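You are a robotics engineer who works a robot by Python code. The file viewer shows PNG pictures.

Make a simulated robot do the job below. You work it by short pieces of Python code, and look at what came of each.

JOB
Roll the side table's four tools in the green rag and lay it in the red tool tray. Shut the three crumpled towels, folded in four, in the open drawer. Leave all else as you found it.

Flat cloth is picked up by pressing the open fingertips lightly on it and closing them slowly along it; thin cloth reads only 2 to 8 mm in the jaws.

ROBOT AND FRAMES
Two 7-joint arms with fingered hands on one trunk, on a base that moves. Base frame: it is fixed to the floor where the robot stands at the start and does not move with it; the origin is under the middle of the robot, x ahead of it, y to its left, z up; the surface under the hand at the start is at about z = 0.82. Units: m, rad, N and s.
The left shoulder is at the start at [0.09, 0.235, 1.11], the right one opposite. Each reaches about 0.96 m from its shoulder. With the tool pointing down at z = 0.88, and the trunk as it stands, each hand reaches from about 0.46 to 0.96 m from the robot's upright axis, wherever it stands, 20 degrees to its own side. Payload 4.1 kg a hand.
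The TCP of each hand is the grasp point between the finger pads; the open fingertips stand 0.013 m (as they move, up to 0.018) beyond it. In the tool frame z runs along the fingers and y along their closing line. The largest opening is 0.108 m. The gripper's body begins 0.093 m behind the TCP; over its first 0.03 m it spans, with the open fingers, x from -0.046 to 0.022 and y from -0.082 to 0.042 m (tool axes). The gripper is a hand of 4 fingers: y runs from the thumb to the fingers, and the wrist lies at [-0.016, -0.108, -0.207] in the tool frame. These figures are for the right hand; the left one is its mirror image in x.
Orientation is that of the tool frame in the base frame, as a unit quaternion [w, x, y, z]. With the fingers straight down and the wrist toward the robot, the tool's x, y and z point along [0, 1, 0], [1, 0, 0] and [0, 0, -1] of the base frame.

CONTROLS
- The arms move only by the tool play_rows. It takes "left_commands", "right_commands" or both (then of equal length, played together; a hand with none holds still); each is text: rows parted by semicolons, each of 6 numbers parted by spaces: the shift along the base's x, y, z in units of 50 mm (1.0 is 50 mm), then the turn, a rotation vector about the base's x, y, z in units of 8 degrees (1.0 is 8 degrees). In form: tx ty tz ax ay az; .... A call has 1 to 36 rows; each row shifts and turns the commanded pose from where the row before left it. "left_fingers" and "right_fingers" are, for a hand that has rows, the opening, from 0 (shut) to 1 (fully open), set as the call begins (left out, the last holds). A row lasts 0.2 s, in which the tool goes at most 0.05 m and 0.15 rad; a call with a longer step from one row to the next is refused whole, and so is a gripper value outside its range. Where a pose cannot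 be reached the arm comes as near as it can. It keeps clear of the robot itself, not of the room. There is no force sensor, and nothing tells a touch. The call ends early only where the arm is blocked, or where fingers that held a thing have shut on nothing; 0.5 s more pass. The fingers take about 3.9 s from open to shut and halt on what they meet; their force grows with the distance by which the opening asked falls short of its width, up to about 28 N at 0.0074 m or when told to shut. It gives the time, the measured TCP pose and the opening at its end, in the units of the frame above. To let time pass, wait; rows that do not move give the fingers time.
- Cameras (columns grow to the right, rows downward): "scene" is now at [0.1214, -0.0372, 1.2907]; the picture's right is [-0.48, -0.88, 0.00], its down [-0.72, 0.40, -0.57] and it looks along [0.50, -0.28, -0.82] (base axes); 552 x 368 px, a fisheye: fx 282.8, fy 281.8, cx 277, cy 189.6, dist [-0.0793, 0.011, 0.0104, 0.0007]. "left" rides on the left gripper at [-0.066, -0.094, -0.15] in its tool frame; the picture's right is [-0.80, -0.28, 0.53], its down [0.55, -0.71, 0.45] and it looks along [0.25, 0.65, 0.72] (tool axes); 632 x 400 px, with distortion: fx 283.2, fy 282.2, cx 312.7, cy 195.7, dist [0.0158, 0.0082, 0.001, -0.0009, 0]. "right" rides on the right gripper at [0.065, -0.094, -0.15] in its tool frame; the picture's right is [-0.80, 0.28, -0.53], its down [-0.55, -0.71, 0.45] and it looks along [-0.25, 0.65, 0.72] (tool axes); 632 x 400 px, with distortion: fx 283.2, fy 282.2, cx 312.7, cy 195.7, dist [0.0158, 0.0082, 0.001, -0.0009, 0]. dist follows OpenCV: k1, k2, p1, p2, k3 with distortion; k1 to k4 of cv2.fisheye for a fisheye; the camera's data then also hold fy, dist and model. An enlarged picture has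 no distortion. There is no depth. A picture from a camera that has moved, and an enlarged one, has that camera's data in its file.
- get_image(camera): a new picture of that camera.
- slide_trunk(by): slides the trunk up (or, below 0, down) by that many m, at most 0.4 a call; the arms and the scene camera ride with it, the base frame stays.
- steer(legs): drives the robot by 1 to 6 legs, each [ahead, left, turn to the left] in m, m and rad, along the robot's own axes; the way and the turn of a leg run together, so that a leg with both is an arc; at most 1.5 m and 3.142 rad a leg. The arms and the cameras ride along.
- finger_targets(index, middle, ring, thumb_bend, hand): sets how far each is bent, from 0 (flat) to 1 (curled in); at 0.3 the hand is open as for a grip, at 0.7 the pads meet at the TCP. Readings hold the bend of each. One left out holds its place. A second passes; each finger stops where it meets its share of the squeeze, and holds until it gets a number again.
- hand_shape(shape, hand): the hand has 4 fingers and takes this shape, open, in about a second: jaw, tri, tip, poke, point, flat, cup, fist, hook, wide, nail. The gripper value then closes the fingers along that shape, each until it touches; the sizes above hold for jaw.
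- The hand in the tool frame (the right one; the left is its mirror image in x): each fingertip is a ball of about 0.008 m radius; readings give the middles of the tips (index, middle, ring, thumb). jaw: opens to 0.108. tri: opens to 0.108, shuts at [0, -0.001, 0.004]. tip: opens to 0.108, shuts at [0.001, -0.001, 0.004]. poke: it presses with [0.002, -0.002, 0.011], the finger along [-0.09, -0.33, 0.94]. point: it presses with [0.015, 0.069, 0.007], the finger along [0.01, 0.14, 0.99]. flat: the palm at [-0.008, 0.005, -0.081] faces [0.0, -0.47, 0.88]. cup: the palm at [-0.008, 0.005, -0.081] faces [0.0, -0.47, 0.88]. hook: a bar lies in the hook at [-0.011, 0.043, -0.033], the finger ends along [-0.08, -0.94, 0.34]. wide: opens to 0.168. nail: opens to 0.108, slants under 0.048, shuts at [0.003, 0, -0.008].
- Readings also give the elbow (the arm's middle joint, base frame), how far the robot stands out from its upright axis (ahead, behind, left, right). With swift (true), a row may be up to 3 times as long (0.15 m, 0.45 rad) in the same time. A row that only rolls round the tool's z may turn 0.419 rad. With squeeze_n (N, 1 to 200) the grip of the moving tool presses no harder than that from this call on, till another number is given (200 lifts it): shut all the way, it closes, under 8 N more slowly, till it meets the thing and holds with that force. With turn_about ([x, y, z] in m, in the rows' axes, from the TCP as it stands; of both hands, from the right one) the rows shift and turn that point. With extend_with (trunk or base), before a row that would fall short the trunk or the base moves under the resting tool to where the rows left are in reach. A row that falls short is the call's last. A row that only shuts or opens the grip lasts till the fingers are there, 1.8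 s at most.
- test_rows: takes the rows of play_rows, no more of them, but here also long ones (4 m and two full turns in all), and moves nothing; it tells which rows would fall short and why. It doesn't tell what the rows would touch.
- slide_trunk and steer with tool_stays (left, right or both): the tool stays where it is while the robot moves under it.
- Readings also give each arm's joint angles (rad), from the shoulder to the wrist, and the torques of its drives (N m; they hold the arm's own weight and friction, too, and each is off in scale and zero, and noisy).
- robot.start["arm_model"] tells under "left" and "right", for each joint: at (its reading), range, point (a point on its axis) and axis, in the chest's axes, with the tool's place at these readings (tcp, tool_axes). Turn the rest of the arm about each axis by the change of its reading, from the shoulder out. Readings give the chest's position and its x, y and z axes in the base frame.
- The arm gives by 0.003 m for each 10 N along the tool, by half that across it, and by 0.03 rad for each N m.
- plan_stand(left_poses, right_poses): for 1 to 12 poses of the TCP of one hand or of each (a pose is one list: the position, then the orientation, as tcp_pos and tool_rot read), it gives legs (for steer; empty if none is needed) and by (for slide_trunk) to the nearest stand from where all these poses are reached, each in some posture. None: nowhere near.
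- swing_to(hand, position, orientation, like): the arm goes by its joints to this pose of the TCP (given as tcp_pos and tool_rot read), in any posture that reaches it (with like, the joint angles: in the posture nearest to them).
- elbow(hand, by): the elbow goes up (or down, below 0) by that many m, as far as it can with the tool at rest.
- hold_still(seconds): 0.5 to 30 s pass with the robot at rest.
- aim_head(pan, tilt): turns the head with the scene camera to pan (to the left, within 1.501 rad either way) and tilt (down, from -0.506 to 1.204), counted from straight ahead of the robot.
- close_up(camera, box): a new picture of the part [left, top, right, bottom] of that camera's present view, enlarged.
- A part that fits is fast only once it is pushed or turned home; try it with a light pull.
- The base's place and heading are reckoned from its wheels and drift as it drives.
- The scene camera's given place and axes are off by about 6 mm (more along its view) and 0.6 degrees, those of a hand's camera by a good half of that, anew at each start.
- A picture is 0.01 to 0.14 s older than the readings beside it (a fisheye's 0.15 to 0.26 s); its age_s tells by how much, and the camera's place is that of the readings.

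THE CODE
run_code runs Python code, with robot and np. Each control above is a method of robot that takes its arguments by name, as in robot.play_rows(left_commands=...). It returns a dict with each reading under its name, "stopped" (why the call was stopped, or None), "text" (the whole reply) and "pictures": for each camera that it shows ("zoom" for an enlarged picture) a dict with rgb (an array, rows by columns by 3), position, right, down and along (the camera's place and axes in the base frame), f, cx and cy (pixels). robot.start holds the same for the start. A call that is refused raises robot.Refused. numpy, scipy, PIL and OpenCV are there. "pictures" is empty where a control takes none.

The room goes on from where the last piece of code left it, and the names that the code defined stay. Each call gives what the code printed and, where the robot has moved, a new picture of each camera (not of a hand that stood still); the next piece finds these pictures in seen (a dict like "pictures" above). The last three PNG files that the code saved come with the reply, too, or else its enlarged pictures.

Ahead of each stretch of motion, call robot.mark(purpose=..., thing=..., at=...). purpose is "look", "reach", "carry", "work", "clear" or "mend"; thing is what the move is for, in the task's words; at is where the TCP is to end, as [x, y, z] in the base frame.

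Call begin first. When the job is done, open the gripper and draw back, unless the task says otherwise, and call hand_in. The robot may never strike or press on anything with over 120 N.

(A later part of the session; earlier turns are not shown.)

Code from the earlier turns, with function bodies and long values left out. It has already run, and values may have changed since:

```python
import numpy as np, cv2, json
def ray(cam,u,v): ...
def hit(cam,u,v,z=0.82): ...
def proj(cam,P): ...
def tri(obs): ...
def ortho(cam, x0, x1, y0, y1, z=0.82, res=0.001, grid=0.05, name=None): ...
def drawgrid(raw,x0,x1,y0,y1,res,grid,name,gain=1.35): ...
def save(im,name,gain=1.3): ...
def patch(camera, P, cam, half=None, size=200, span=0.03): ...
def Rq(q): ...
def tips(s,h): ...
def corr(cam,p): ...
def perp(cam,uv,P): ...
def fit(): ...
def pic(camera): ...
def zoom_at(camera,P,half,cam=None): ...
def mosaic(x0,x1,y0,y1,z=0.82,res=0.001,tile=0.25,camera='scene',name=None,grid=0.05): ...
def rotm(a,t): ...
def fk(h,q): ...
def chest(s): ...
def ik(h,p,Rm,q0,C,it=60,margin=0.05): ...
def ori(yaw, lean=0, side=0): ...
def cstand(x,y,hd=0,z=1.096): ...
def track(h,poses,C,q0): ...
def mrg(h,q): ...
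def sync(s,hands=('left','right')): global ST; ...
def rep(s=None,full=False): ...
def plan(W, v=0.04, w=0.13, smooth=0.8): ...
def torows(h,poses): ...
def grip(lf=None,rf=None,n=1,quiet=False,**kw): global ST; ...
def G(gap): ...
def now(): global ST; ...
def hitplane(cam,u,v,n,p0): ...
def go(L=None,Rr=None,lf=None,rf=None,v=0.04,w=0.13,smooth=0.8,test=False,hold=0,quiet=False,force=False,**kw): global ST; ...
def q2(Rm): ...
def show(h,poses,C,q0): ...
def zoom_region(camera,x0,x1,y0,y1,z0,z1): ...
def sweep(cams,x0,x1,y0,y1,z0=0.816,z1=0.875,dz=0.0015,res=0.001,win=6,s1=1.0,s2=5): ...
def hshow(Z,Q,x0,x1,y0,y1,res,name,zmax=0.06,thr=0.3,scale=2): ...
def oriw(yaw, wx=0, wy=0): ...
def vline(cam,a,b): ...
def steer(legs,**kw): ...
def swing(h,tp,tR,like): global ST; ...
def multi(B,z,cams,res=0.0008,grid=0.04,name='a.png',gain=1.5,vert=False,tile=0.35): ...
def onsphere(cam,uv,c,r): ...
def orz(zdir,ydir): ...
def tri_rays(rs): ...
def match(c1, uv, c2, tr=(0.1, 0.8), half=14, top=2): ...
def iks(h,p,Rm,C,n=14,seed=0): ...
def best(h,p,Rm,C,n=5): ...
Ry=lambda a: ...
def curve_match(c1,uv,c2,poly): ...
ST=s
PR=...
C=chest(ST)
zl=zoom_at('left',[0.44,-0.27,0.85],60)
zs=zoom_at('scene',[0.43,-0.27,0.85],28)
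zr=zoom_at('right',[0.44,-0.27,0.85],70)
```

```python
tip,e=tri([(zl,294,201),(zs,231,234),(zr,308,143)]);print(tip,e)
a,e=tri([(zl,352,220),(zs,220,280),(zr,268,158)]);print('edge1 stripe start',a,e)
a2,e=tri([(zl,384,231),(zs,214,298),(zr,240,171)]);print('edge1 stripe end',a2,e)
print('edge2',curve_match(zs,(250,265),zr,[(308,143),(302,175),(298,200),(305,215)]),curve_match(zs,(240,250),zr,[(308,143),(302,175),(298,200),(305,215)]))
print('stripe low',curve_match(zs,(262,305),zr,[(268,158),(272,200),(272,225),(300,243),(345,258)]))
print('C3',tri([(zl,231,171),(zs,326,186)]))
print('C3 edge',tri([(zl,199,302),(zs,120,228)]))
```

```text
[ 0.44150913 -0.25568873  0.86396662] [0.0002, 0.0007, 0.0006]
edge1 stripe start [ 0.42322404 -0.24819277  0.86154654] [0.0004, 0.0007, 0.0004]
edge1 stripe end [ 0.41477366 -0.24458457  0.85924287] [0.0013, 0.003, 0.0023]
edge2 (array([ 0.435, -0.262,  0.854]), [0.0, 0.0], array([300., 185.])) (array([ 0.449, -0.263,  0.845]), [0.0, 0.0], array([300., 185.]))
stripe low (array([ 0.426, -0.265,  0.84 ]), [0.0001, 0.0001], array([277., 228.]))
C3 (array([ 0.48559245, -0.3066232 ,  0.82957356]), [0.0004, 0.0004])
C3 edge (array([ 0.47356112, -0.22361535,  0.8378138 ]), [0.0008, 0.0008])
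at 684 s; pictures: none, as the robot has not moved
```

```python
go(None,[([0.355,-0.293,0.853],ori(10,18),0.008)],quiet=True)
grip(None,G(0.03),quiet=True)
PR=[([0.345,-0.30,0.89],ori(10,18),0.015),([0.38,-0.43,0.98],ori(25,15),0.035)]
PL=[([0.45,-0.05,1.04],ori(-55,22),0.03),([0.435,-0.20,0.93],ori(-105,18),0.035)]
C=chest(ST);show('left',PL,C,ST['left_joint angles'])
go(PL,PR,lf=G(0.028))
zl=zoom_at('left',[0.43,-0.26,0.85],90);zs=zoom_at('scene',[0.43,-0.27,0.85],28);zr=zoom_at('right',[0.44,-0.27,0.85],60)
save([zl,zs],'z0.png',1.6);save(zr,'z1.png',1.8)
```

```text
l [ 0.45 -0.05  1.04] err 0.000 [ 1.18  1.41 -1.45  2.33  0.4  -0.46  1.18] elb [0.24 0.42 1.25]
l [ 0.44 -0.2   0.93] err 0.000 [ 1.74  0.76 -2.29  1.74  0.69  0.5   0.73] elb [0.36 0.18 1.32]
l [0.4354, -0.2013, 0.9299] err [0.4, -1.3, -0.1] 0.2deg gap 0.0277 q [1.71, 0.79, -2.24, 1.74, 0.6, 0.48, 0.78] elb [0.36, 0.19, 1.31]
r [0.3796, -0.4313, 0.9816] err [-0.4, -1.3, 1.6] 0.5deg gap 0.03 q [1.63, 1.45, -2.17, 2.13, -0.27, -0.23, 1.94] elb [0.01, -0.69, 1.33]
t 690.1 stopped None base [-0.1407, -0.0857, -0.202] chest z 1.2111
at 690 s; pictures: scene, right, left, z0.png, z1.png
```

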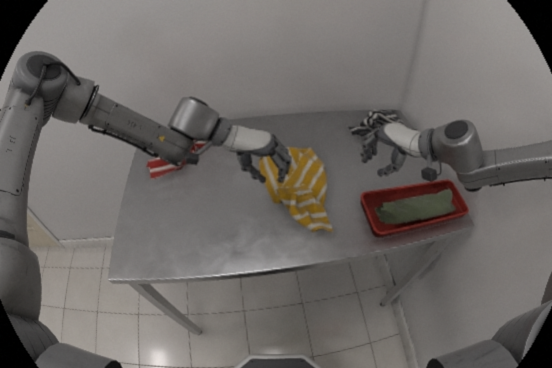

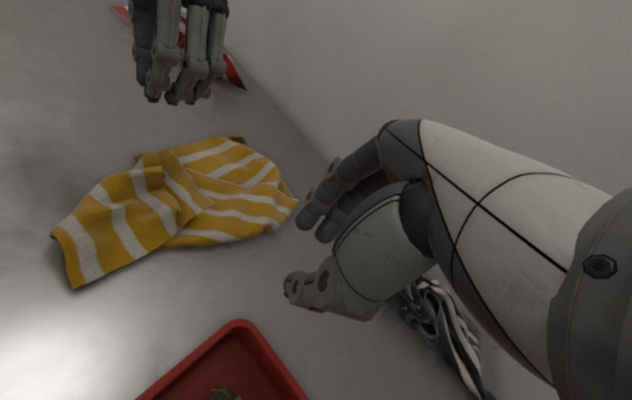

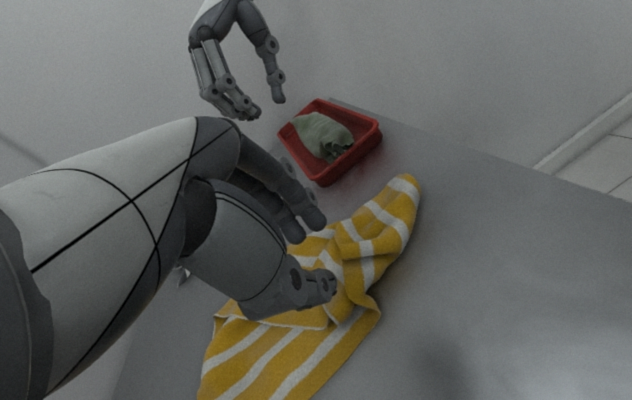

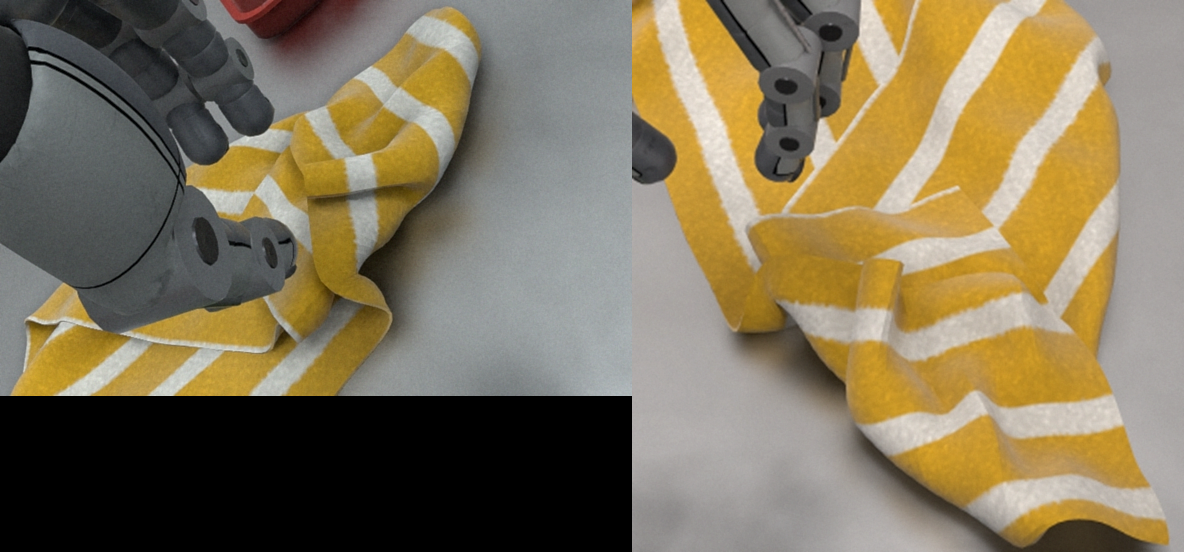

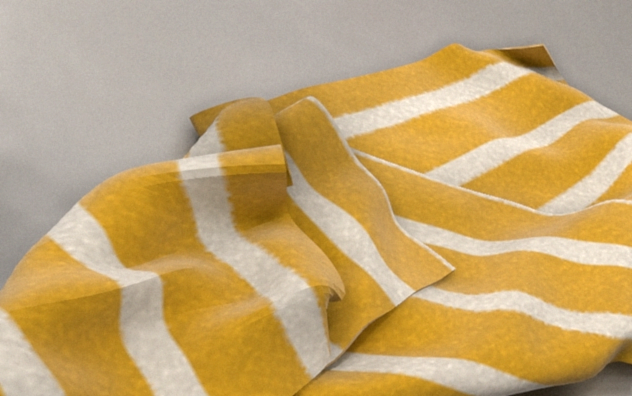

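```python
print('tip',tri([(zl,307,197),(zs,228,262),(zr,282,146)]))
print('crease',tri([(zl,305,163),(zs,270,263),(zr,287,170)]))
print('stripe edge',tri([(zl,350,192),(zs,225,307),(zr,220,153)]))
print('stripe crease',tri([(zl,346,159),(zs,262,311),(zr,220,175)]))
for uv in [(290,320),(320,310),(215,320),(240,240)]:
    print(uv,match(zs,uv,zr,tr=(0.6,0.85),half=8),match(zs,uv,zl,tr=(0.6,0.85),half=8))
```

```text
tip (array([ 0.43269022, -0.25274685,  0.86172401]), [0.001, 0.0009, 0.0014])
crease (array([ 0.42465031, -0.26538685,  0.86609975]), [0.0015, 0.0009, 0.0013])
stripe edge (array([ 0.41756998, -0.24649232,  0.85524058]), [0.0014, 0.0009, 0.0007])
stripe crease (array([ 0.4095593 , -0.25770158,  0.8596435 ]), [0.0012, 0.0008, 0.0004])
(290, 320) (array([ 0.4182, -0.2714,  0.8414]), 0.69) (array([ 0.4147, -0.2702,  0.8461]), 0.68)
(320, 310) (array([ 0.4157, -0.2812,  0.8474]), 0.91) (array([ 0.4134, -0.2803,  0.8505]), 0.68)
(215, 320) (array([ 0.4166, -0.2435,  0.8512]), 0.34) (array([ 0.4166, -0.2435,  0.8512]), 0.51)
(240, 240) (array([ 0.4577, -0.2635,  0.8416]), 0.64) (array([ 0.4948, -0.2751,  0.7959]), 0.49)
at 690 s; pictures: none, as the robot has not moved
```

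```python
oL=ori(-118,6)
go([([0.421,-0.2535,0.885],oL,0.015),([0.421,-0.2545,0.857],oL,0.007)],quiet=True);rep(full=True)
zl=zoom_at('left',[0.42,-0.255,0.855],80);zr=zoom_at('right',[0.42,-0.255,0.855],50)
save([zl,zr],'z0.png',1.7)
grip(0,None,n=3,squeeze_n=15)
go([([0.421,-0.25,0.90],oL,0.01)])
zl=zoom_at('left',[0.42,-0.25,0.89],100);zr=zoom_at('right',[0.42,-0.25,0.88],70)
save([zl,zr],'z1.png',1.7)
```

```text
l [0.4217, -0.2553, 0.8569] err [0.7, -0.8, -0.1] 0.3deg gap 0.0277 q [1.73, 0.47, -2.36, 1.47, 0.44, 0.57, 0.93] elb [0.37, 0.07, 1.28]
   tips [[-0.0091, 0.0213, 0.0038], [0.0104, 0.0223, 0.0043], [0.0268, 0.0217, 0.0002], [0.0007, -0.0222, 0.0037]] bend [0.6, 0.6, 0.6, 0.6] tq [26.86, 7.25, 4.59, -0.9, 0.65, 0.61, -0.01]
r [0.3796, -0.4314, 0.9813] err [-0.4, -1.4, 1.3] 0.5deg gap 0.03 q [1.63, 1.45, -2.17, 2.13, -0.27, -0.23, 1.94] elb [0.01, -0.69, 1.33]
   tips [[0.0093, 0.0227, 0.004], [-0.0098, 0.0226, 0.0032], [-0.0276, 0.0241, -0.0001], [-0.0005, -0.0228, 0.0031]] bend [0.59, 0.59, 0.59, 0.59] tq [14.83, 4.32, 7.79, 0.18, -0.09, -0.41, 0.12]
t 693.1 stopped None base [-0.1407, -0.0857, -0.202] chest z 1.2106
l [0.4216, -0.2553, 0.8568] err [0.6, -0.8, -0.2] 0.3deg gap 0.0 q [1.73, 0.47, -2.36, 1.47, 0.44, 0.57, 0.93] elb [0.37, 0.07, 1.28]
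   tips [[-0.008, 0.0047, 0.0045], [0.0093, 0.0051, 0.0056], [0.0276, 0.0014, 0.001], [-0.0011, -0.01, 0.0041]] bend [0.68, 0.7, 0.71, 0.7] tq [27.26, 6.92, 4.61, -1.07, 0.71, 0.48, 0.01]
r [0.3796, -0.4314, 0.9813] err [-0.4, -1.4, 1.3] 0.4deg gap 0.03 q [1.63, 1.45, -2.17, 2.13, -0.27, -0.23, 1.94] elb [0.01, -0.69, 1.33]
   tips [[0.0093, 0.0227, 0.004], [-0.0098, 0.0226, 0.0032], [-0.0276, 0.0241, -0.0001], [-0.0005, -0.0228, 0.0031]] bend [0.59, 0.59, 0.59, 0.59] tq [15.19, 4.31, 7.74, -0.08, -0.08, -0.38, 0.08]
t 695.6 stopped None base [-0.1407, -0.0857, -0.202] chest z 1.2106
l [0.4215, -0.251, 0.8995] err [0.5, -1.0, -0.5] 0.3deg gap 0.0 q [1.79, 0.53, -2.34, 1.52, 0.37, 0.59, 1.01] elb [0.37, 0.09, 1.31]
r [0.3796, -0.4316, 0.9812] err [-0.4, -1.6, 1.2] 0.5deg gap 0.03 q [1.64, 1.45, -2.17, 2.13, -0.27, -0.23, 1.94] elb [0.01, -0.69, 1.33]
t 697.5 stopped None base [-0.1407, -0.0857, -0.202] chest z 1.21
at 698 s; pictures: scene, left, z0.png, z1.png
```

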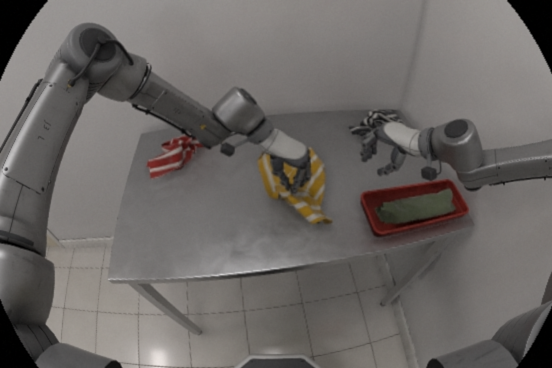

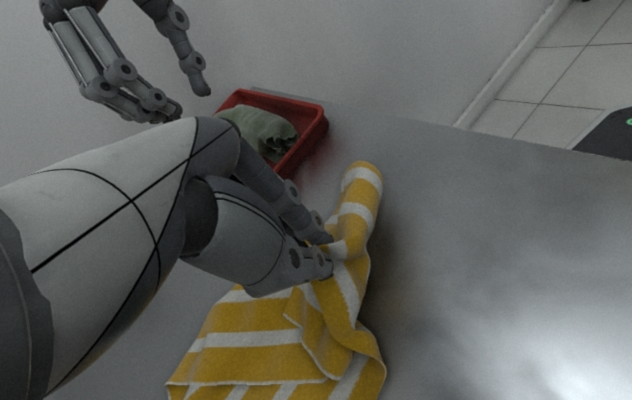

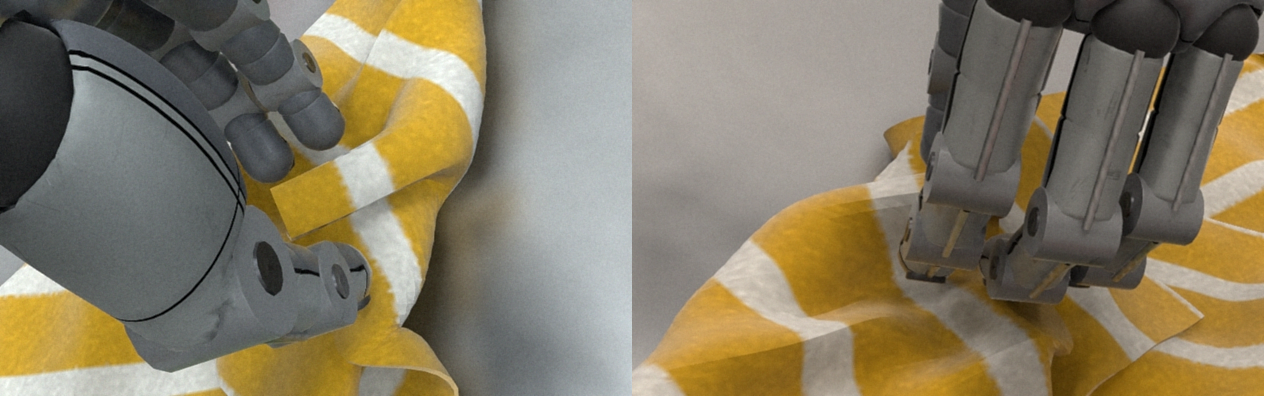

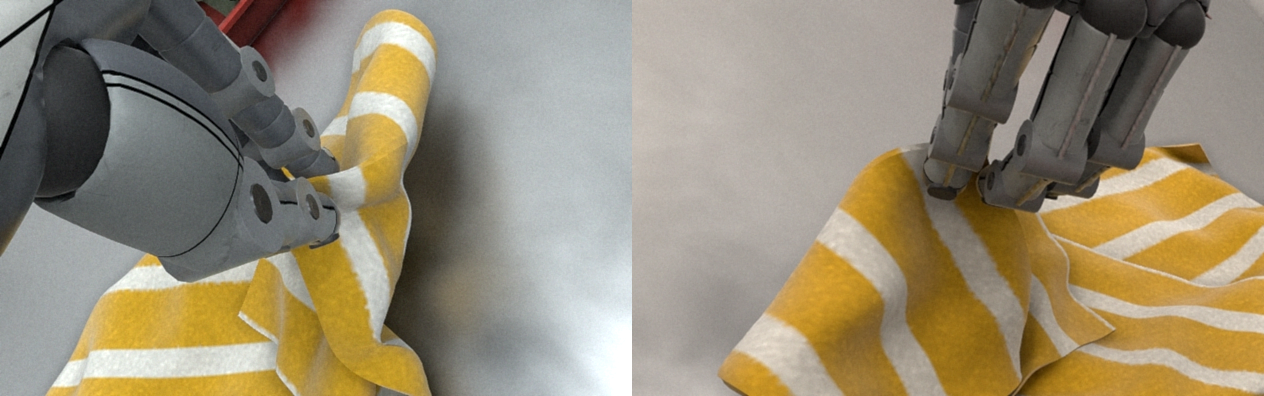

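```python
import inspect
rep(full=True)
cs=pic('scene'); cl=pic('left'); cr=pic('right')
save(cs['rgb'],'a_scene.png'); save(cl['rgb'],'a_left.png'); save(cr['rgb'],'a_right.png')
```

```text
l [0.4215, -0.251, 0.8995] err [0.5, -1.0, -0.5] 0.3deg gap 0.0 q [1.79, 0.53, -2.34, 1.52, 0.37, 0.59, 1.01] elb [0.37, 0.09, 1.31]
   tips [[-0.008, 0.0047, 0.0045], [0.0093, 0.0051, 0.0056], [0.0276, 0.0014, 0.001], [-0.0018, -0.0109, 0.0041]] bend [0.68, 0.7, 0.71, 0.7] tq [26.66, 6.84, 4.89, -1.38, 0.82, 0.55, 0.0]
r [0.3796, -0.4316, 0.9812] err [-0.4, -1.6, 1.2] 0.5deg gap 0.03 q [1.64, 1.45, -2.17, 2.13, -0.27, -0.23, 1.94] elb [0.01, -0.69, 1.33]
   tips [[0.0093, 0.0227, 0.004], [-0.0098, 0.0226, 0.0032], [-0.0276, 0.0241, -0.0001], [-0.0005, -0.0228, 0.0031]] bend [0.59, 0.59, 0.59, 0.59] tq [15.25, 3.93, 7.72, 0.1, -0.03, -0.43, 0.04]
t 697.5 stopped None base [-0.1407, -0.0857, -0.202] chest z 1.21
at 698 s; pictures: a_scene.png, a_left.png, a_right.png
```

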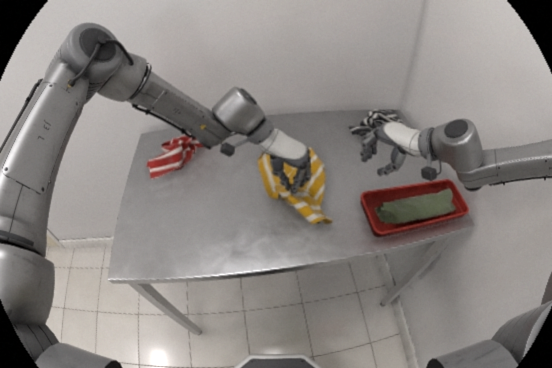

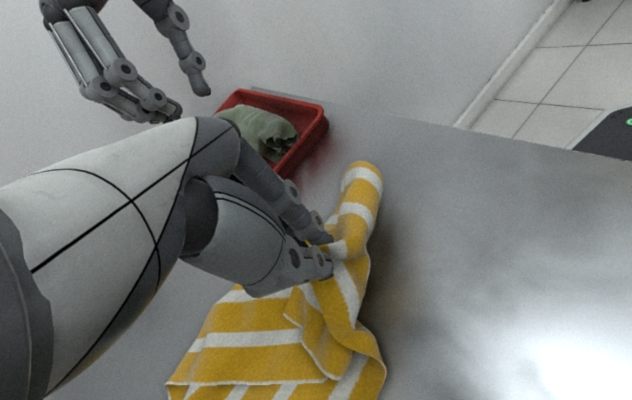

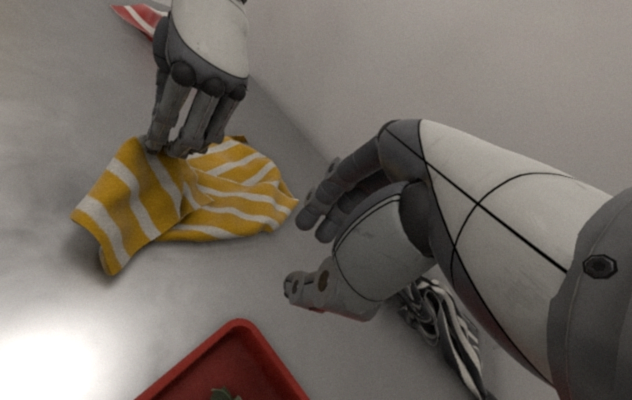

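```python
z1=zoom_at('scene',(0.47,-0.28,0.85),60); z2=zoom_at('right',(0.47,-0.28,0.85),130); z3=zoom_at('left',(0.47,-0.28,0.85),130)
save(z1['rgb'],'a.png'); save(z2['rgb'],'b.png'); save(z3['rgb'],'c.png')
```

```text
at 698 s; pictures: a.png, b.png, c.png
```

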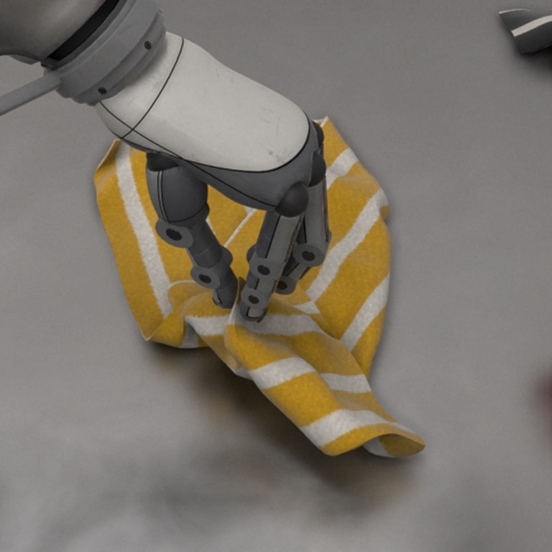

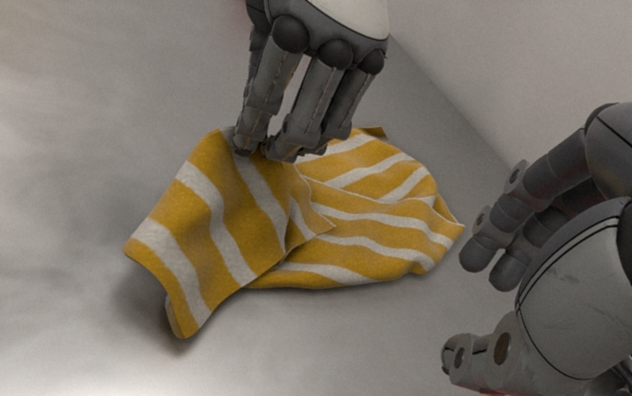

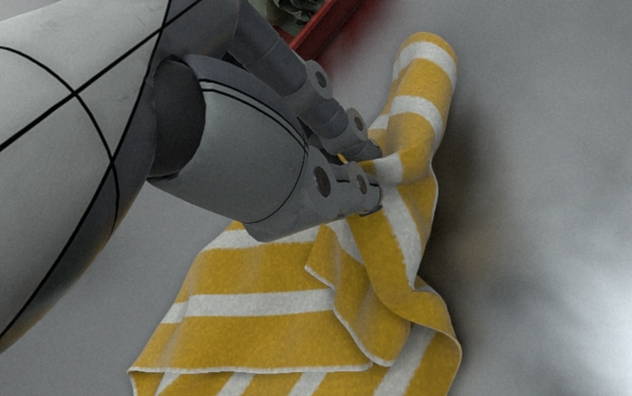

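```python
C=chest(ST)
ql=np.array(ST['left_joints']) if 'left_joints' in ST else None
print([k for k in ST.keys()])
```

```text
['stopped', 'text', 'time_s', 'left_tcp_pos', 'left_tool_rot', 'left_finger_gap', 'left_shape', 'left_bend', 'left_fingertips', 'left_joint angles', 'left_joint torques', 'left_elbow', 'right_tcp_pos', 'right_tool_rot', 'right_finger_gap', 'right_shape', 'right_bend', 'right_fingertips', 'right_joint angles', 'right_joint torques', 'right_elbow', "left joints allow a turn about the tool's z of", 'trunk travel left (down, up)', 'robot x, y, heading', 'stands out', 'chest position', 'chest axes', 'head pan, tilt', 'pictures']
at 698 s; pictures: none, as the robot has not moved
```

```python
print(ST['trunk travel left (down, up)'],ST['stands out'])
ql=np.array(ST['left_joint angles']); qr=np.array(ST['right_joint angles'])
L=[((0.45,-0.22,1.02),ori(-95,10)),((0.49,-0.16,1.15),ori(-60,20)),((0.52,-0.12,1.26),ori(-30,30)),((0.52,-0.10,1.33),ori(-15,38))]
Rr=[((0.40,-0.43,1.0),oriw(20,10,-15)),((0.43,-0.41,1.02),oriw(12,25,-15)),((0.46,-0.39,1.04),oriw(5,40,-15)),((0.48,-0.36,1.05),oriw(0,55,-15))]
show('left',L,C,ql); show('right',Rr,C,qr)
show('right',Rr+[((0.52,-0.2,1.0),oriw(0,55,-15)),((0.52,-0.15,0.96),oriw(0,55,-15))],C,qr)
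go(L,Rr,test=True)
```

```text
[-0.717, 0.223] [0.69, 0.29, 0.35, 0.65]
l [ 0.45 -0.22  1.02] err 0.000 [ 1.94  0.8  -2.27  1.77  0.43  0.35  1.25] elb [0.34 0.17 1.39]
l [ 0.49 -0.16  1.15] err 0.000 [ 1.99  1.16 -2.06  2.09  0.55 -0.21  1.46] elb [0.29 0.29 1.41]
l [ 0.52 -0.12  1.26] err 0.000 [ 2.08  1.24 -1.89  2.22  0.61 -0.8   1.72] elb [0.26 0.32 1.44]
l [ 0.52 -0.1   1.33] err 0.000 [ 2.17  1.22 -1.83  2.26  0.65 -1.15  1.83] elb [0.25 0.3  1.46]
r [ 0.4  -0.43  1.  ] err 0.000 [ 1.59  1.44 -2.08  2.09 -0.22 -0.21  1.99] elb [ 0.01 -0.69  1.32]
r [ 0.43 -0.41  1.02] err 0.000 [ 1.31  1.42 -1.72  1.98 -0.17 -0.07  2.13] elb [ 0.02 -0.7   1.27]
r [ 0.46 -0.39  1.04] err 0.000 [ 1.14  1.33 -1.47  1.88 -0.02  0.05  2.19] elb [ 0.03 -0.7   1.23]
r [ 0.48 -0.36  1.05] err 0.000 [ 1.    1.22 -1.31  1.8   0.12  0.14  2.21] elb [ 0.05 -0.69  1.18]
r [ 0.4  -0.43  1.  ] err 0.000 [ 1.59  1.44 -2.08  2.09 -0.22 -0.21  1.99] elb [ 0.01 -0.69  1.32]
r [ 0.43 -0.41  1.02] err 0.000 [ 1.31  1.42 -1.72  1.98 -0.17 -0.07  2.13] elb [ 0.02 -0.7   1.27]
r [ 0.46 -0.39  1.04] err 0.000 [ 1.14  1.33 -1.47  1.88 -0.02  0.05  2.19] elb [ 0.03 -0.7   1.23]
r [ 0.48 -0.36  1.05] err 0.000 [ 1.    1.22 -1.31  1.8   0.12  0.14  2.21] elb [ 0.05 -0.69  1.18]
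r [ 0.52 -0.2   1.  ] err 0.000 [ 1.    0.84 -1.29  1.75  0.1  -0.18  2.13] elb [ 0.14 -0.61  1.1 ]
r [ 0.52 -0.15  0.96] err 0.000 [ 0.93  0.69 -1.26  1.69  0.04 -0.24  2.08] elb [ 0.15 -0.57  1.05]
17 rows: every row is in reach
at 698 s; pictures: scene
```

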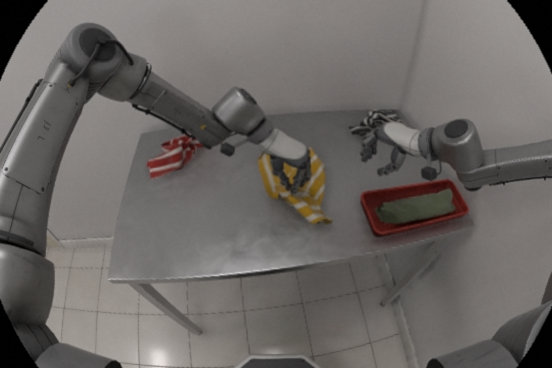

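```python
robot.mark(purpose='work',thing='yellow towel',at=[0.52,-0.10,1.31])
L=[((0.45,-0.22,1.02),ori(-95,10)),((0.49,-0.16,1.15),ori(-60,20)),((0.52,-0.12,1.25),ori(-30,29)),((0.52,-0.10,1.31),ori(-15,36))]
go(L,Rr,v=0.03,w=0.11,hold=2)
z1=zoom_at('scene',(0.52,-0.10,1.05),95); z2=zoom_at('right',(0.52,-0.1,1.05),170)
save(z1,'a.png'); save(z2,'b.png')
```

```text
l [0.5203, -0.1007, 1.31] err [0.3, -0.7, 0.0] 0.1deg gap 0.0 q [2.17, 1.21, -1.87, 2.28, 0.64, -1.14, 1.86] elb [0.25, 0.3, 1.46]
r [0.4797, -0.3612, 1.051] err [-0.3, -1.2, 1.0] 0.3deg gap 0.03 q [0.97, 1.22, -1.28, 1.8, 0.09, 0.15, 2.22] elb [0.04, -0.69, 1.18]
t 702.4 stopped None base [-0.1407, -0.0857, -0.202] chest z 1.2159
at 702 s; pictures: scene, right, left, a.png, b.png
```

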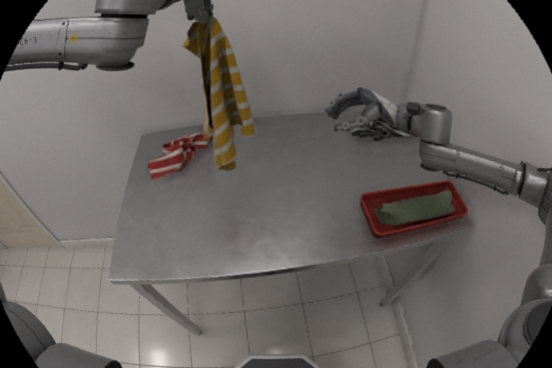

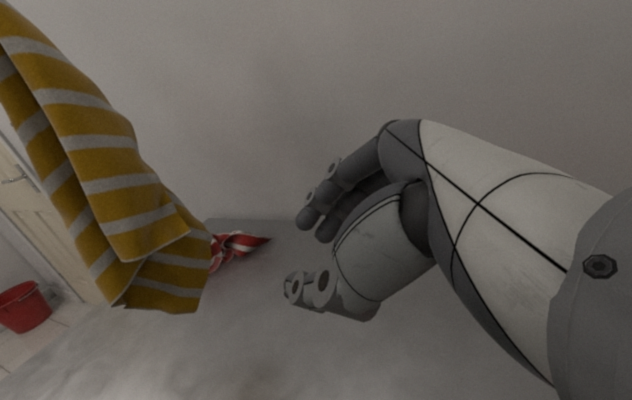

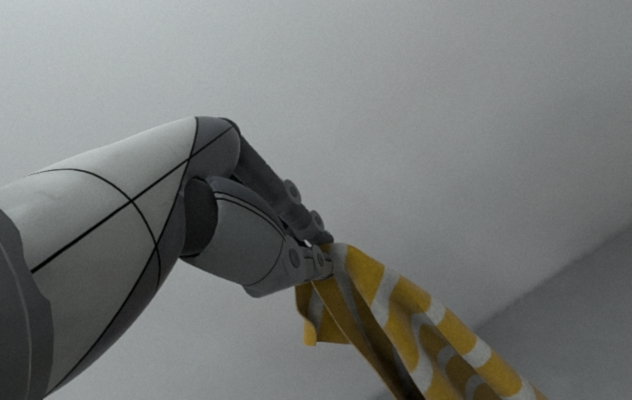

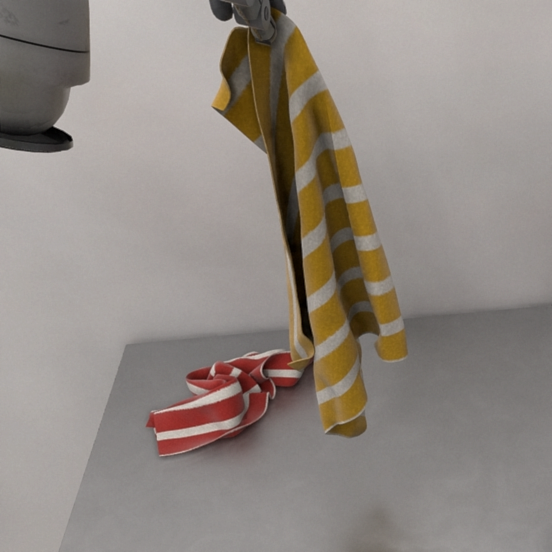

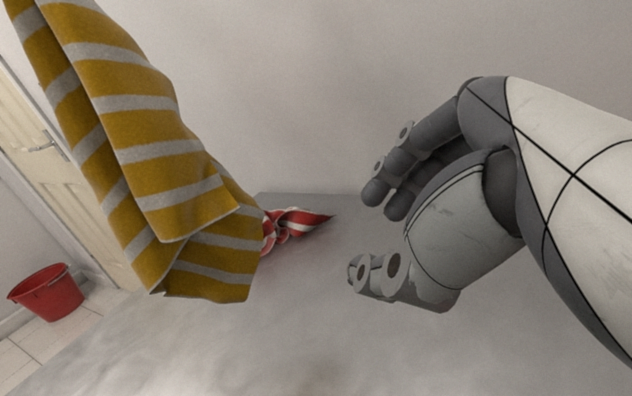

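```python
a1=zoom_at('scene',(0.52,-0.10,1.26),35); a2=zoom_at('scene',(0.52,-0.12,1.03),45)
b1=zoom_at('left',(0.52,-0.10,1.27),90); 
c1=zoom_at('right',(0.52,-0.14,1.0),90); c2=zoom_at('right',(0.52,-0.11,1.15),90)
save([a1,a2],'a.png',1.6); save(b1,'b.png',1.8); save([c1,c2],'c.png',1.6)
```

```text
at 706 s; pictures: a.png, b.png, c.png
```

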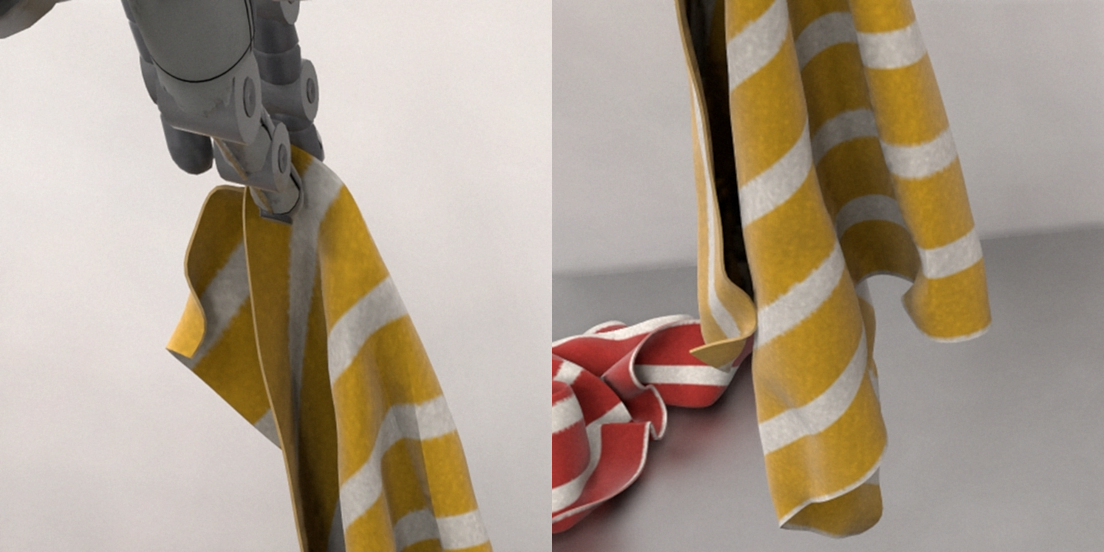

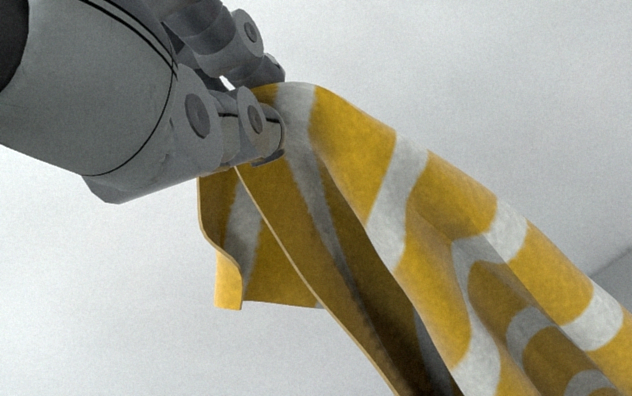

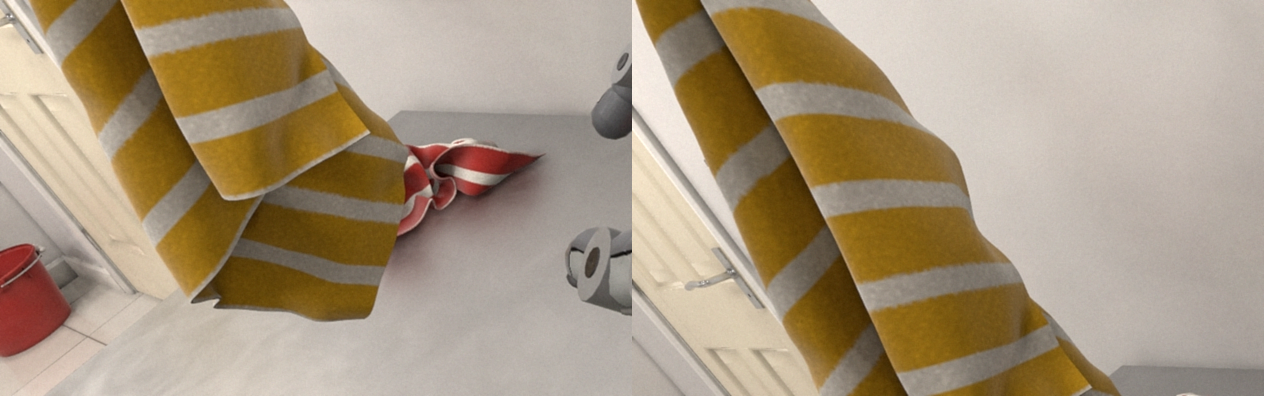

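```python
print(tri([(a2,965-552,341),(c1,235,198)]))
for z in (1.0,1.02,1.04): print(z,hit(c1,222,197,z),hit(c1,270,190,z),hit(c1,368,133,z))
for y in (-0.2,-0.18,-0.16,-0.14): print(y,hitplane(c1,368,133,np.array([0,1,0]),np.array([0,y,0])))
show('left',[((0.52,-0.10,1.31),ori(y,36)) for y in (-15,-40,-60,-85)],chest(ST),np.array(ST['left_joint angles']))
```

```text
(array([ 0.47716273, -0.16222072,  1.03737516]), [0.0008, 0.0008])
1.0 [ 0.51631295 -0.06117672  1.        ] [ 0.52453386 -0.09550776  1.        ] [ 0.58071913 -0.12049193  1.        ]
1.02 [ 0.49599996 -0.1091815   1.02      ] [ 0.50320116 -0.13925417  1.02      ] [ 0.5524173  -0.16113934  1.02      ]
1.04 [ 0.47568698 -0.15718627  1.04      ] [ 0.48186847 -0.18300058  1.04      ] [ 0.52411547 -0.20178675  1.04      ]
-0.2 [ 0.52535954 -0.2         1.03912085]
-0.18 [ 0.53928507 -0.18        1.02928013]
-0.16 [ 0.5532106 -0.16       1.0194394]
-0.14 [ 0.56713612 -0.14        1.00959868]
l [ 0.52 -0.1   1.31] err 0.000 [ 2.14  1.21 -1.85  2.27  0.64 -1.15  1.85] elb [0.25 0.3  1.46]
l [ 0.52 -0.1   1.31] err 0.000 [ 2.02  1.38 -1.8   2.19  0.57 -0.56  1.57] elb [0.23 0.36 1.42]
l [ 0.52 -0.1   1.31] err 0.000 [ 2.13  1.39 -2.01  2.05  0.77 -0.02  1.25] elb [0.22 0.36 1.44]
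l [ 0.52 -0.1   1.31] err 0.000 [ 2.25  1.2  -2.38  1.7   0.67  0.75  1.27] elb [0.24 0.3  1.47]
at 706 s; pictures: none, as the robot has not moved
```

```python
robot.mark(purpose='work',thing='yellow towel',at=[0.56,-0.11,1.31])
go([((0.56,-0.11,1.31),ori(-92,36))],v=0.03,w=0.12,hold=3)
a1=zoom_at('scene',(0.50,-0.15,1.05),55); c1=zoom_at('right',(0.50,-0.15,1.03),100)
save(a1,'a.png',1.6); save(c1,'c.png',1.6)
```

```text
l [0.5599, -0.1103, 1.3098] err [-0.1, -0.3, -0.2] 0.2deg gap 0.0 q [2.06, 1.11, -2.19, 1.4, 0.5, 0.96, 1.4] elb [0.29, 0.28, 1.44]
r [0.4797, -0.361, 1.0512] err [-0.3, -1.0, 1.2] 0.3deg gap 0.03 q [0.97, 1.22, -1.28, 1.8, 0.09, 0.15, 2.22] elb [0.04, -0.69, 1.18]
t 711.1 stopped None base [-0.1407, -0.0857, -0.202] chest z 1.2168
at 711 s; pictures: scene, left, a.png, c.png
```

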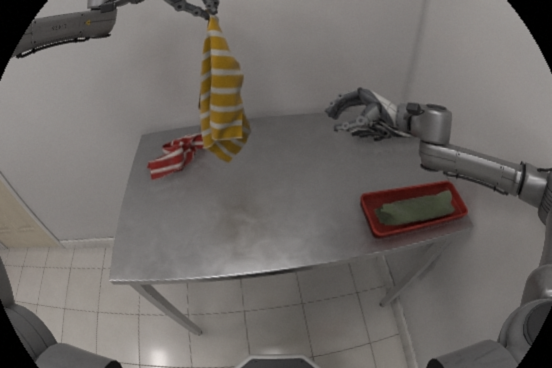

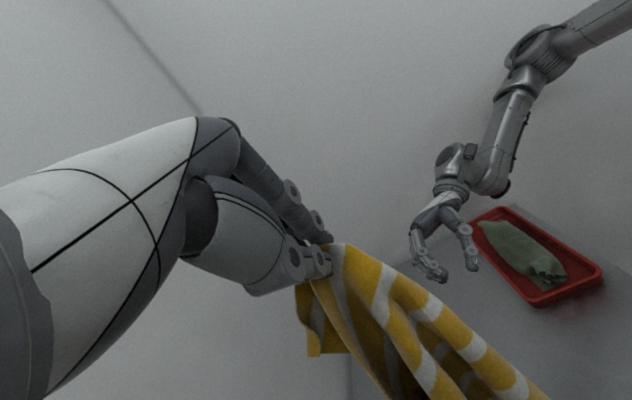

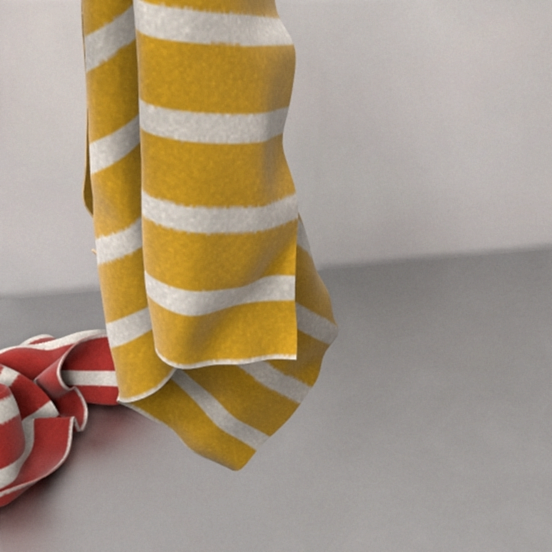

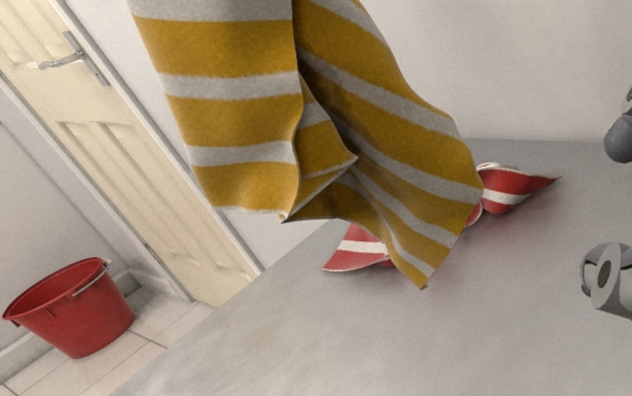

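```python
for uv in [(357,158),(300,178),(283,215)]:
    print(uv,tri([(a1,296,358),(c1,*uv)]))
c2=zoom_at('right',(0.50,-0.15,1.04),45); a2=zoom_at('scene',(0.50,-0.14,1.05),28)
save([a2,c2],'c.png',1.6)
```

```text
(357, 158) (array([ 0.52390344, -0.14809811,  1.0195601 ]), [0.0168, 0.0168])
(300, 178) (array([ 0.49569968, -0.14605458,  1.03409645]), [0.0107, 0.0107])
(283, 215) (array([ 0.48455968, -0.14570504,  1.03060485]), [0.001, 0.001])
at 712 s; pictures: c.png
```

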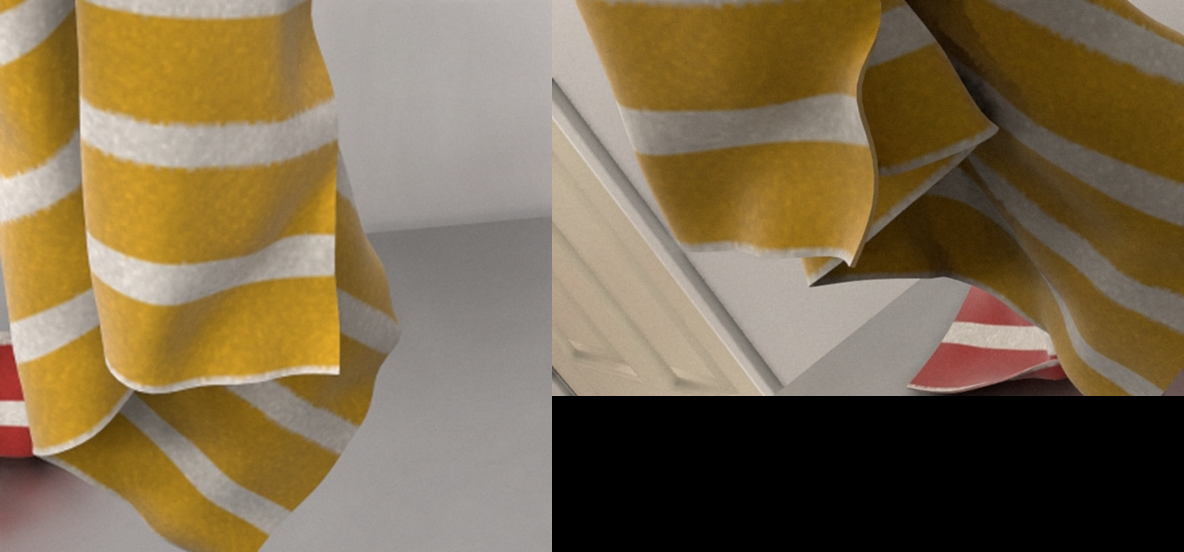

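```python
o=552
print('corner',tri([(a2,339,374),(c2,852-o,266)]))
print('edge stripe lower',tri([(a2,335,275),(c2,868-o,146)]))
print('edge stripe upper',tri([(a2,335,234),(c2,856-o,96)]))
bot=[(680-o,252),(720-o,250),(760-o,254),(800-o,257),(835-o,259),(852-o,266)]
for uv in [(300,377),(260,381),(220,387),(180,391),(140,390)]: print(uv,curve_match(a2,uv,c2,bot))
st=[(636-o,153),(680-o,153),(720-o,148),(770-o,143),(820-o,141),(868-o,146)]
for uv in [(300,277),(260,284),(220,295),(180,304),(140,300)]: print('s',uv,curve_match(a2,uv,c2,st))
```

```text
corner (array([ 0.48844763, -0.14988426,  1.02824434]), [0.0005, 0.0005])
edge stripe lower (array([ 0.50487717, -0.15322926,  1.05146936]), [0.0003, 0.0003])
edge stripe upper (array([ 0.50783582, -0.15480251,  1.06365521]), [0.0005, 0.0005])
(300, 377) (array([ 0.493, -0.139,  1.025]), [0.0, 0.0], array([295., 264.]))
(260, 381) (array([ 0.497, -0.127,  1.022]), [0.0, 0.0], array([284., 259.]))
(220, 387) (array([ 0.498, -0.115,  1.022]), [0.0, 0.0], array([260., 258.]))
(180, 391) (array([ 0.495, -0.103,  1.024]), [0.0, 0.0], array([218., 255.]))
(140, 390) (array([ 0.486, -0.092,  1.033]), [0.0004, 0.0004], array([142., 251.]))
s (300, 277) (array([ 0.486, -0.142,  1.066]), [0.0, 0.0], array([182., 147.]))
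s (260, 284) (array([ 0.487, -0.131,  1.064]), [0.0, 0.0], array([164., 149.]))
s (220, 295) (array([ 0.478, -0.119,  1.069]), [0.0002, 0.0002], array([ 86., 153.]))
s (180, 304) (array([ 0.482, -0.108,  1.066]), [0.0007, 0.0007], array([ 84., 153.]))
s (140, 300) (array([ 0.502, -0.096,  1.053]), [0.0, 0.0], array([165., 148.]))
at 712 s; pictures: none, as the robot has not moved
```

```python
print('back edge',tri([(a1,338,335),(c1,483,195)]))
Rg=oriw(0,85,0)
W=[((0.495,-0.26,1.047),oriw(0,75,-5)),((0.498,-0.185,1.044),Rg)]
show('right',W+[((0.498,-0.139,1.043),Rg)],chest(ST),np.array(ST['right_joint angles']))
robot.mark(purpose='reach',thing='yellow towel',at=[0.498,-0.139,1.043])
go(Rr=W,rf=G(0.042),v=0.035)
a2=zoom_at('scene',(0.50,-0.16,1.05),35); c2=zoom_at('right',(0.50,-0.16,1.04),70)
save([a2,c2],'c.png',1.6)
```

```text
back edge (array([ 0.58101464, -0.17717791,  0.96685326]), [0.0012, 0.0012])
r [ 0.5  -0.26  1.05] err 0.000 [ 0.93  0.97 -1.23  1.74  0.27  0.17  2.28] elb [ 0.1  -0.64  1.11]
r [ 0.5  -0.18  1.04] err 0.000 [ 0.85  0.78 -1.13  1.74  0.35  0.07  2.26] elb [ 0.12 -0.6   1.06]
r [ 0.5  -0.14  1.04] err 0.000 [ 0.84  0.68 -1.11  1.75  0.34 -0.03  2.22] elb [ 0.13 -0.57  1.03]
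l [0.5601, -0.1095, 1.3098] err [0.1, 0.5, -0.2] 0.2deg gap 0.0 q [2.06, 1.11, -2.19, 1.4, 0.5, 0.96, 1.4] elb [0.29, 0.28, 1.44]
r [0.4972, -0.1859, 1.0451] err [-0.8, -0.9, 1.1] 0.2deg gap 0.0407 q [0.84, 0.79, -1.12, 1.76, 0.3, 0.07, 2.3] elb [0.12, -0.6, 1.06]
t 714.6 stopped None base [-0.1407, -0.0857, -0.202] chest z 1.2168
at 715 s; pictures: scene, right, c.png
```

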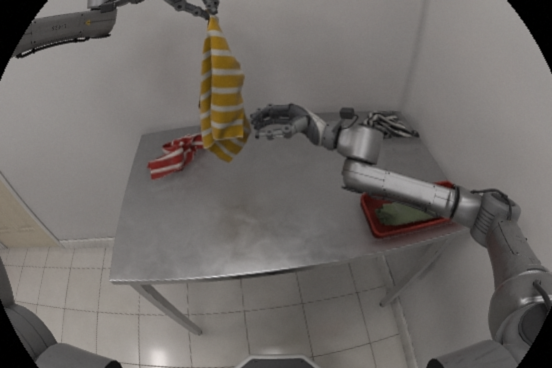

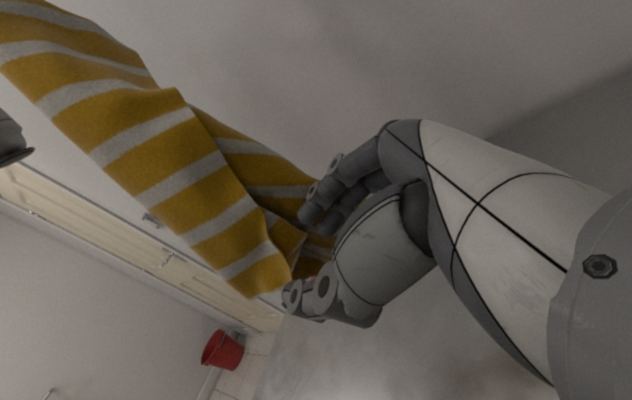

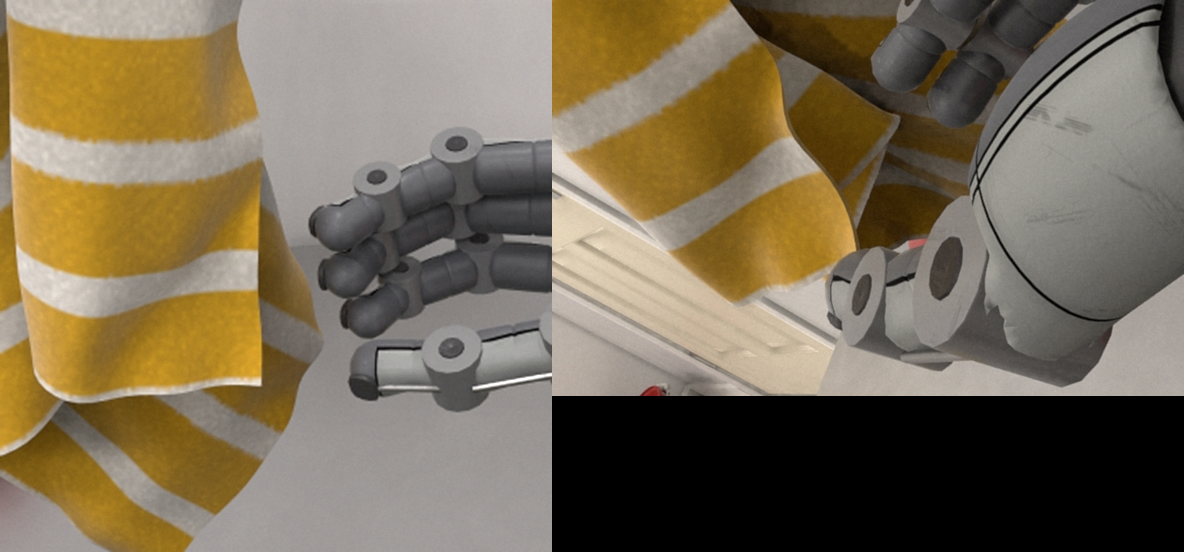

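```python
go(Rr=[((0.499,-0.136,1.044),Rg)],v=0.025,quiet=True)
grip(rf=0,squeeze_n=15)
a2=zoom_at('scene',(0.50,-0.15,1.05),35); c2=zoom_at('right',(0.50,-0.14,1.04),70)
save([a2,c2],'c.png',1.6)
```

```text
l [0.5602, -0.1092, 1.3097] err [0.2, 0.8, -0.3] 0.2deg gap 0.0 q [2.06, 1.11, -2.19, 1.4, 0.5, 0.96, 1.4] elb [0.29, 0.28, 1.44]
   tips [[-0.008, 0.0047, 0.0045], [0.0096, 0.0046, 0.0051], [0.0276, 0.0014, 0.001], [-0.0015, -0.0101, 0.0035]] bend [0.68, 0.71, 0.71, 0.7] tq [25.15, 1.64, 6.79, -3.34, 1.47, 0.2, 0.05]
r [0.4986, -0.1374, 1.0454] err [-0.4, -1.4, 1.4] 0.2deg gap 0.0 q [0.84, 0.68, -1.1, 1.76, 0.28, -0.04, 2.28] elb [0.13, -0.57, 1.03]
   tips [[0.0101, 0.0024, 0.0051], [-0.0093, 0.0017, 0.0052], [-0.0269, 0.0003, -0.0002], [0.0017, -0.0087, 0.0044]] bend [0.7, 0.71, 0.72, 0.7] tq [19.65, 7.0, 9.51, 4.58, -0.76, 0.9, 0.04]
t 718.6 stopped None base [-0.1407, -0.0857, -0.202] chest z 1.2168
at 719 s; pictures: scene, right, c.png
```

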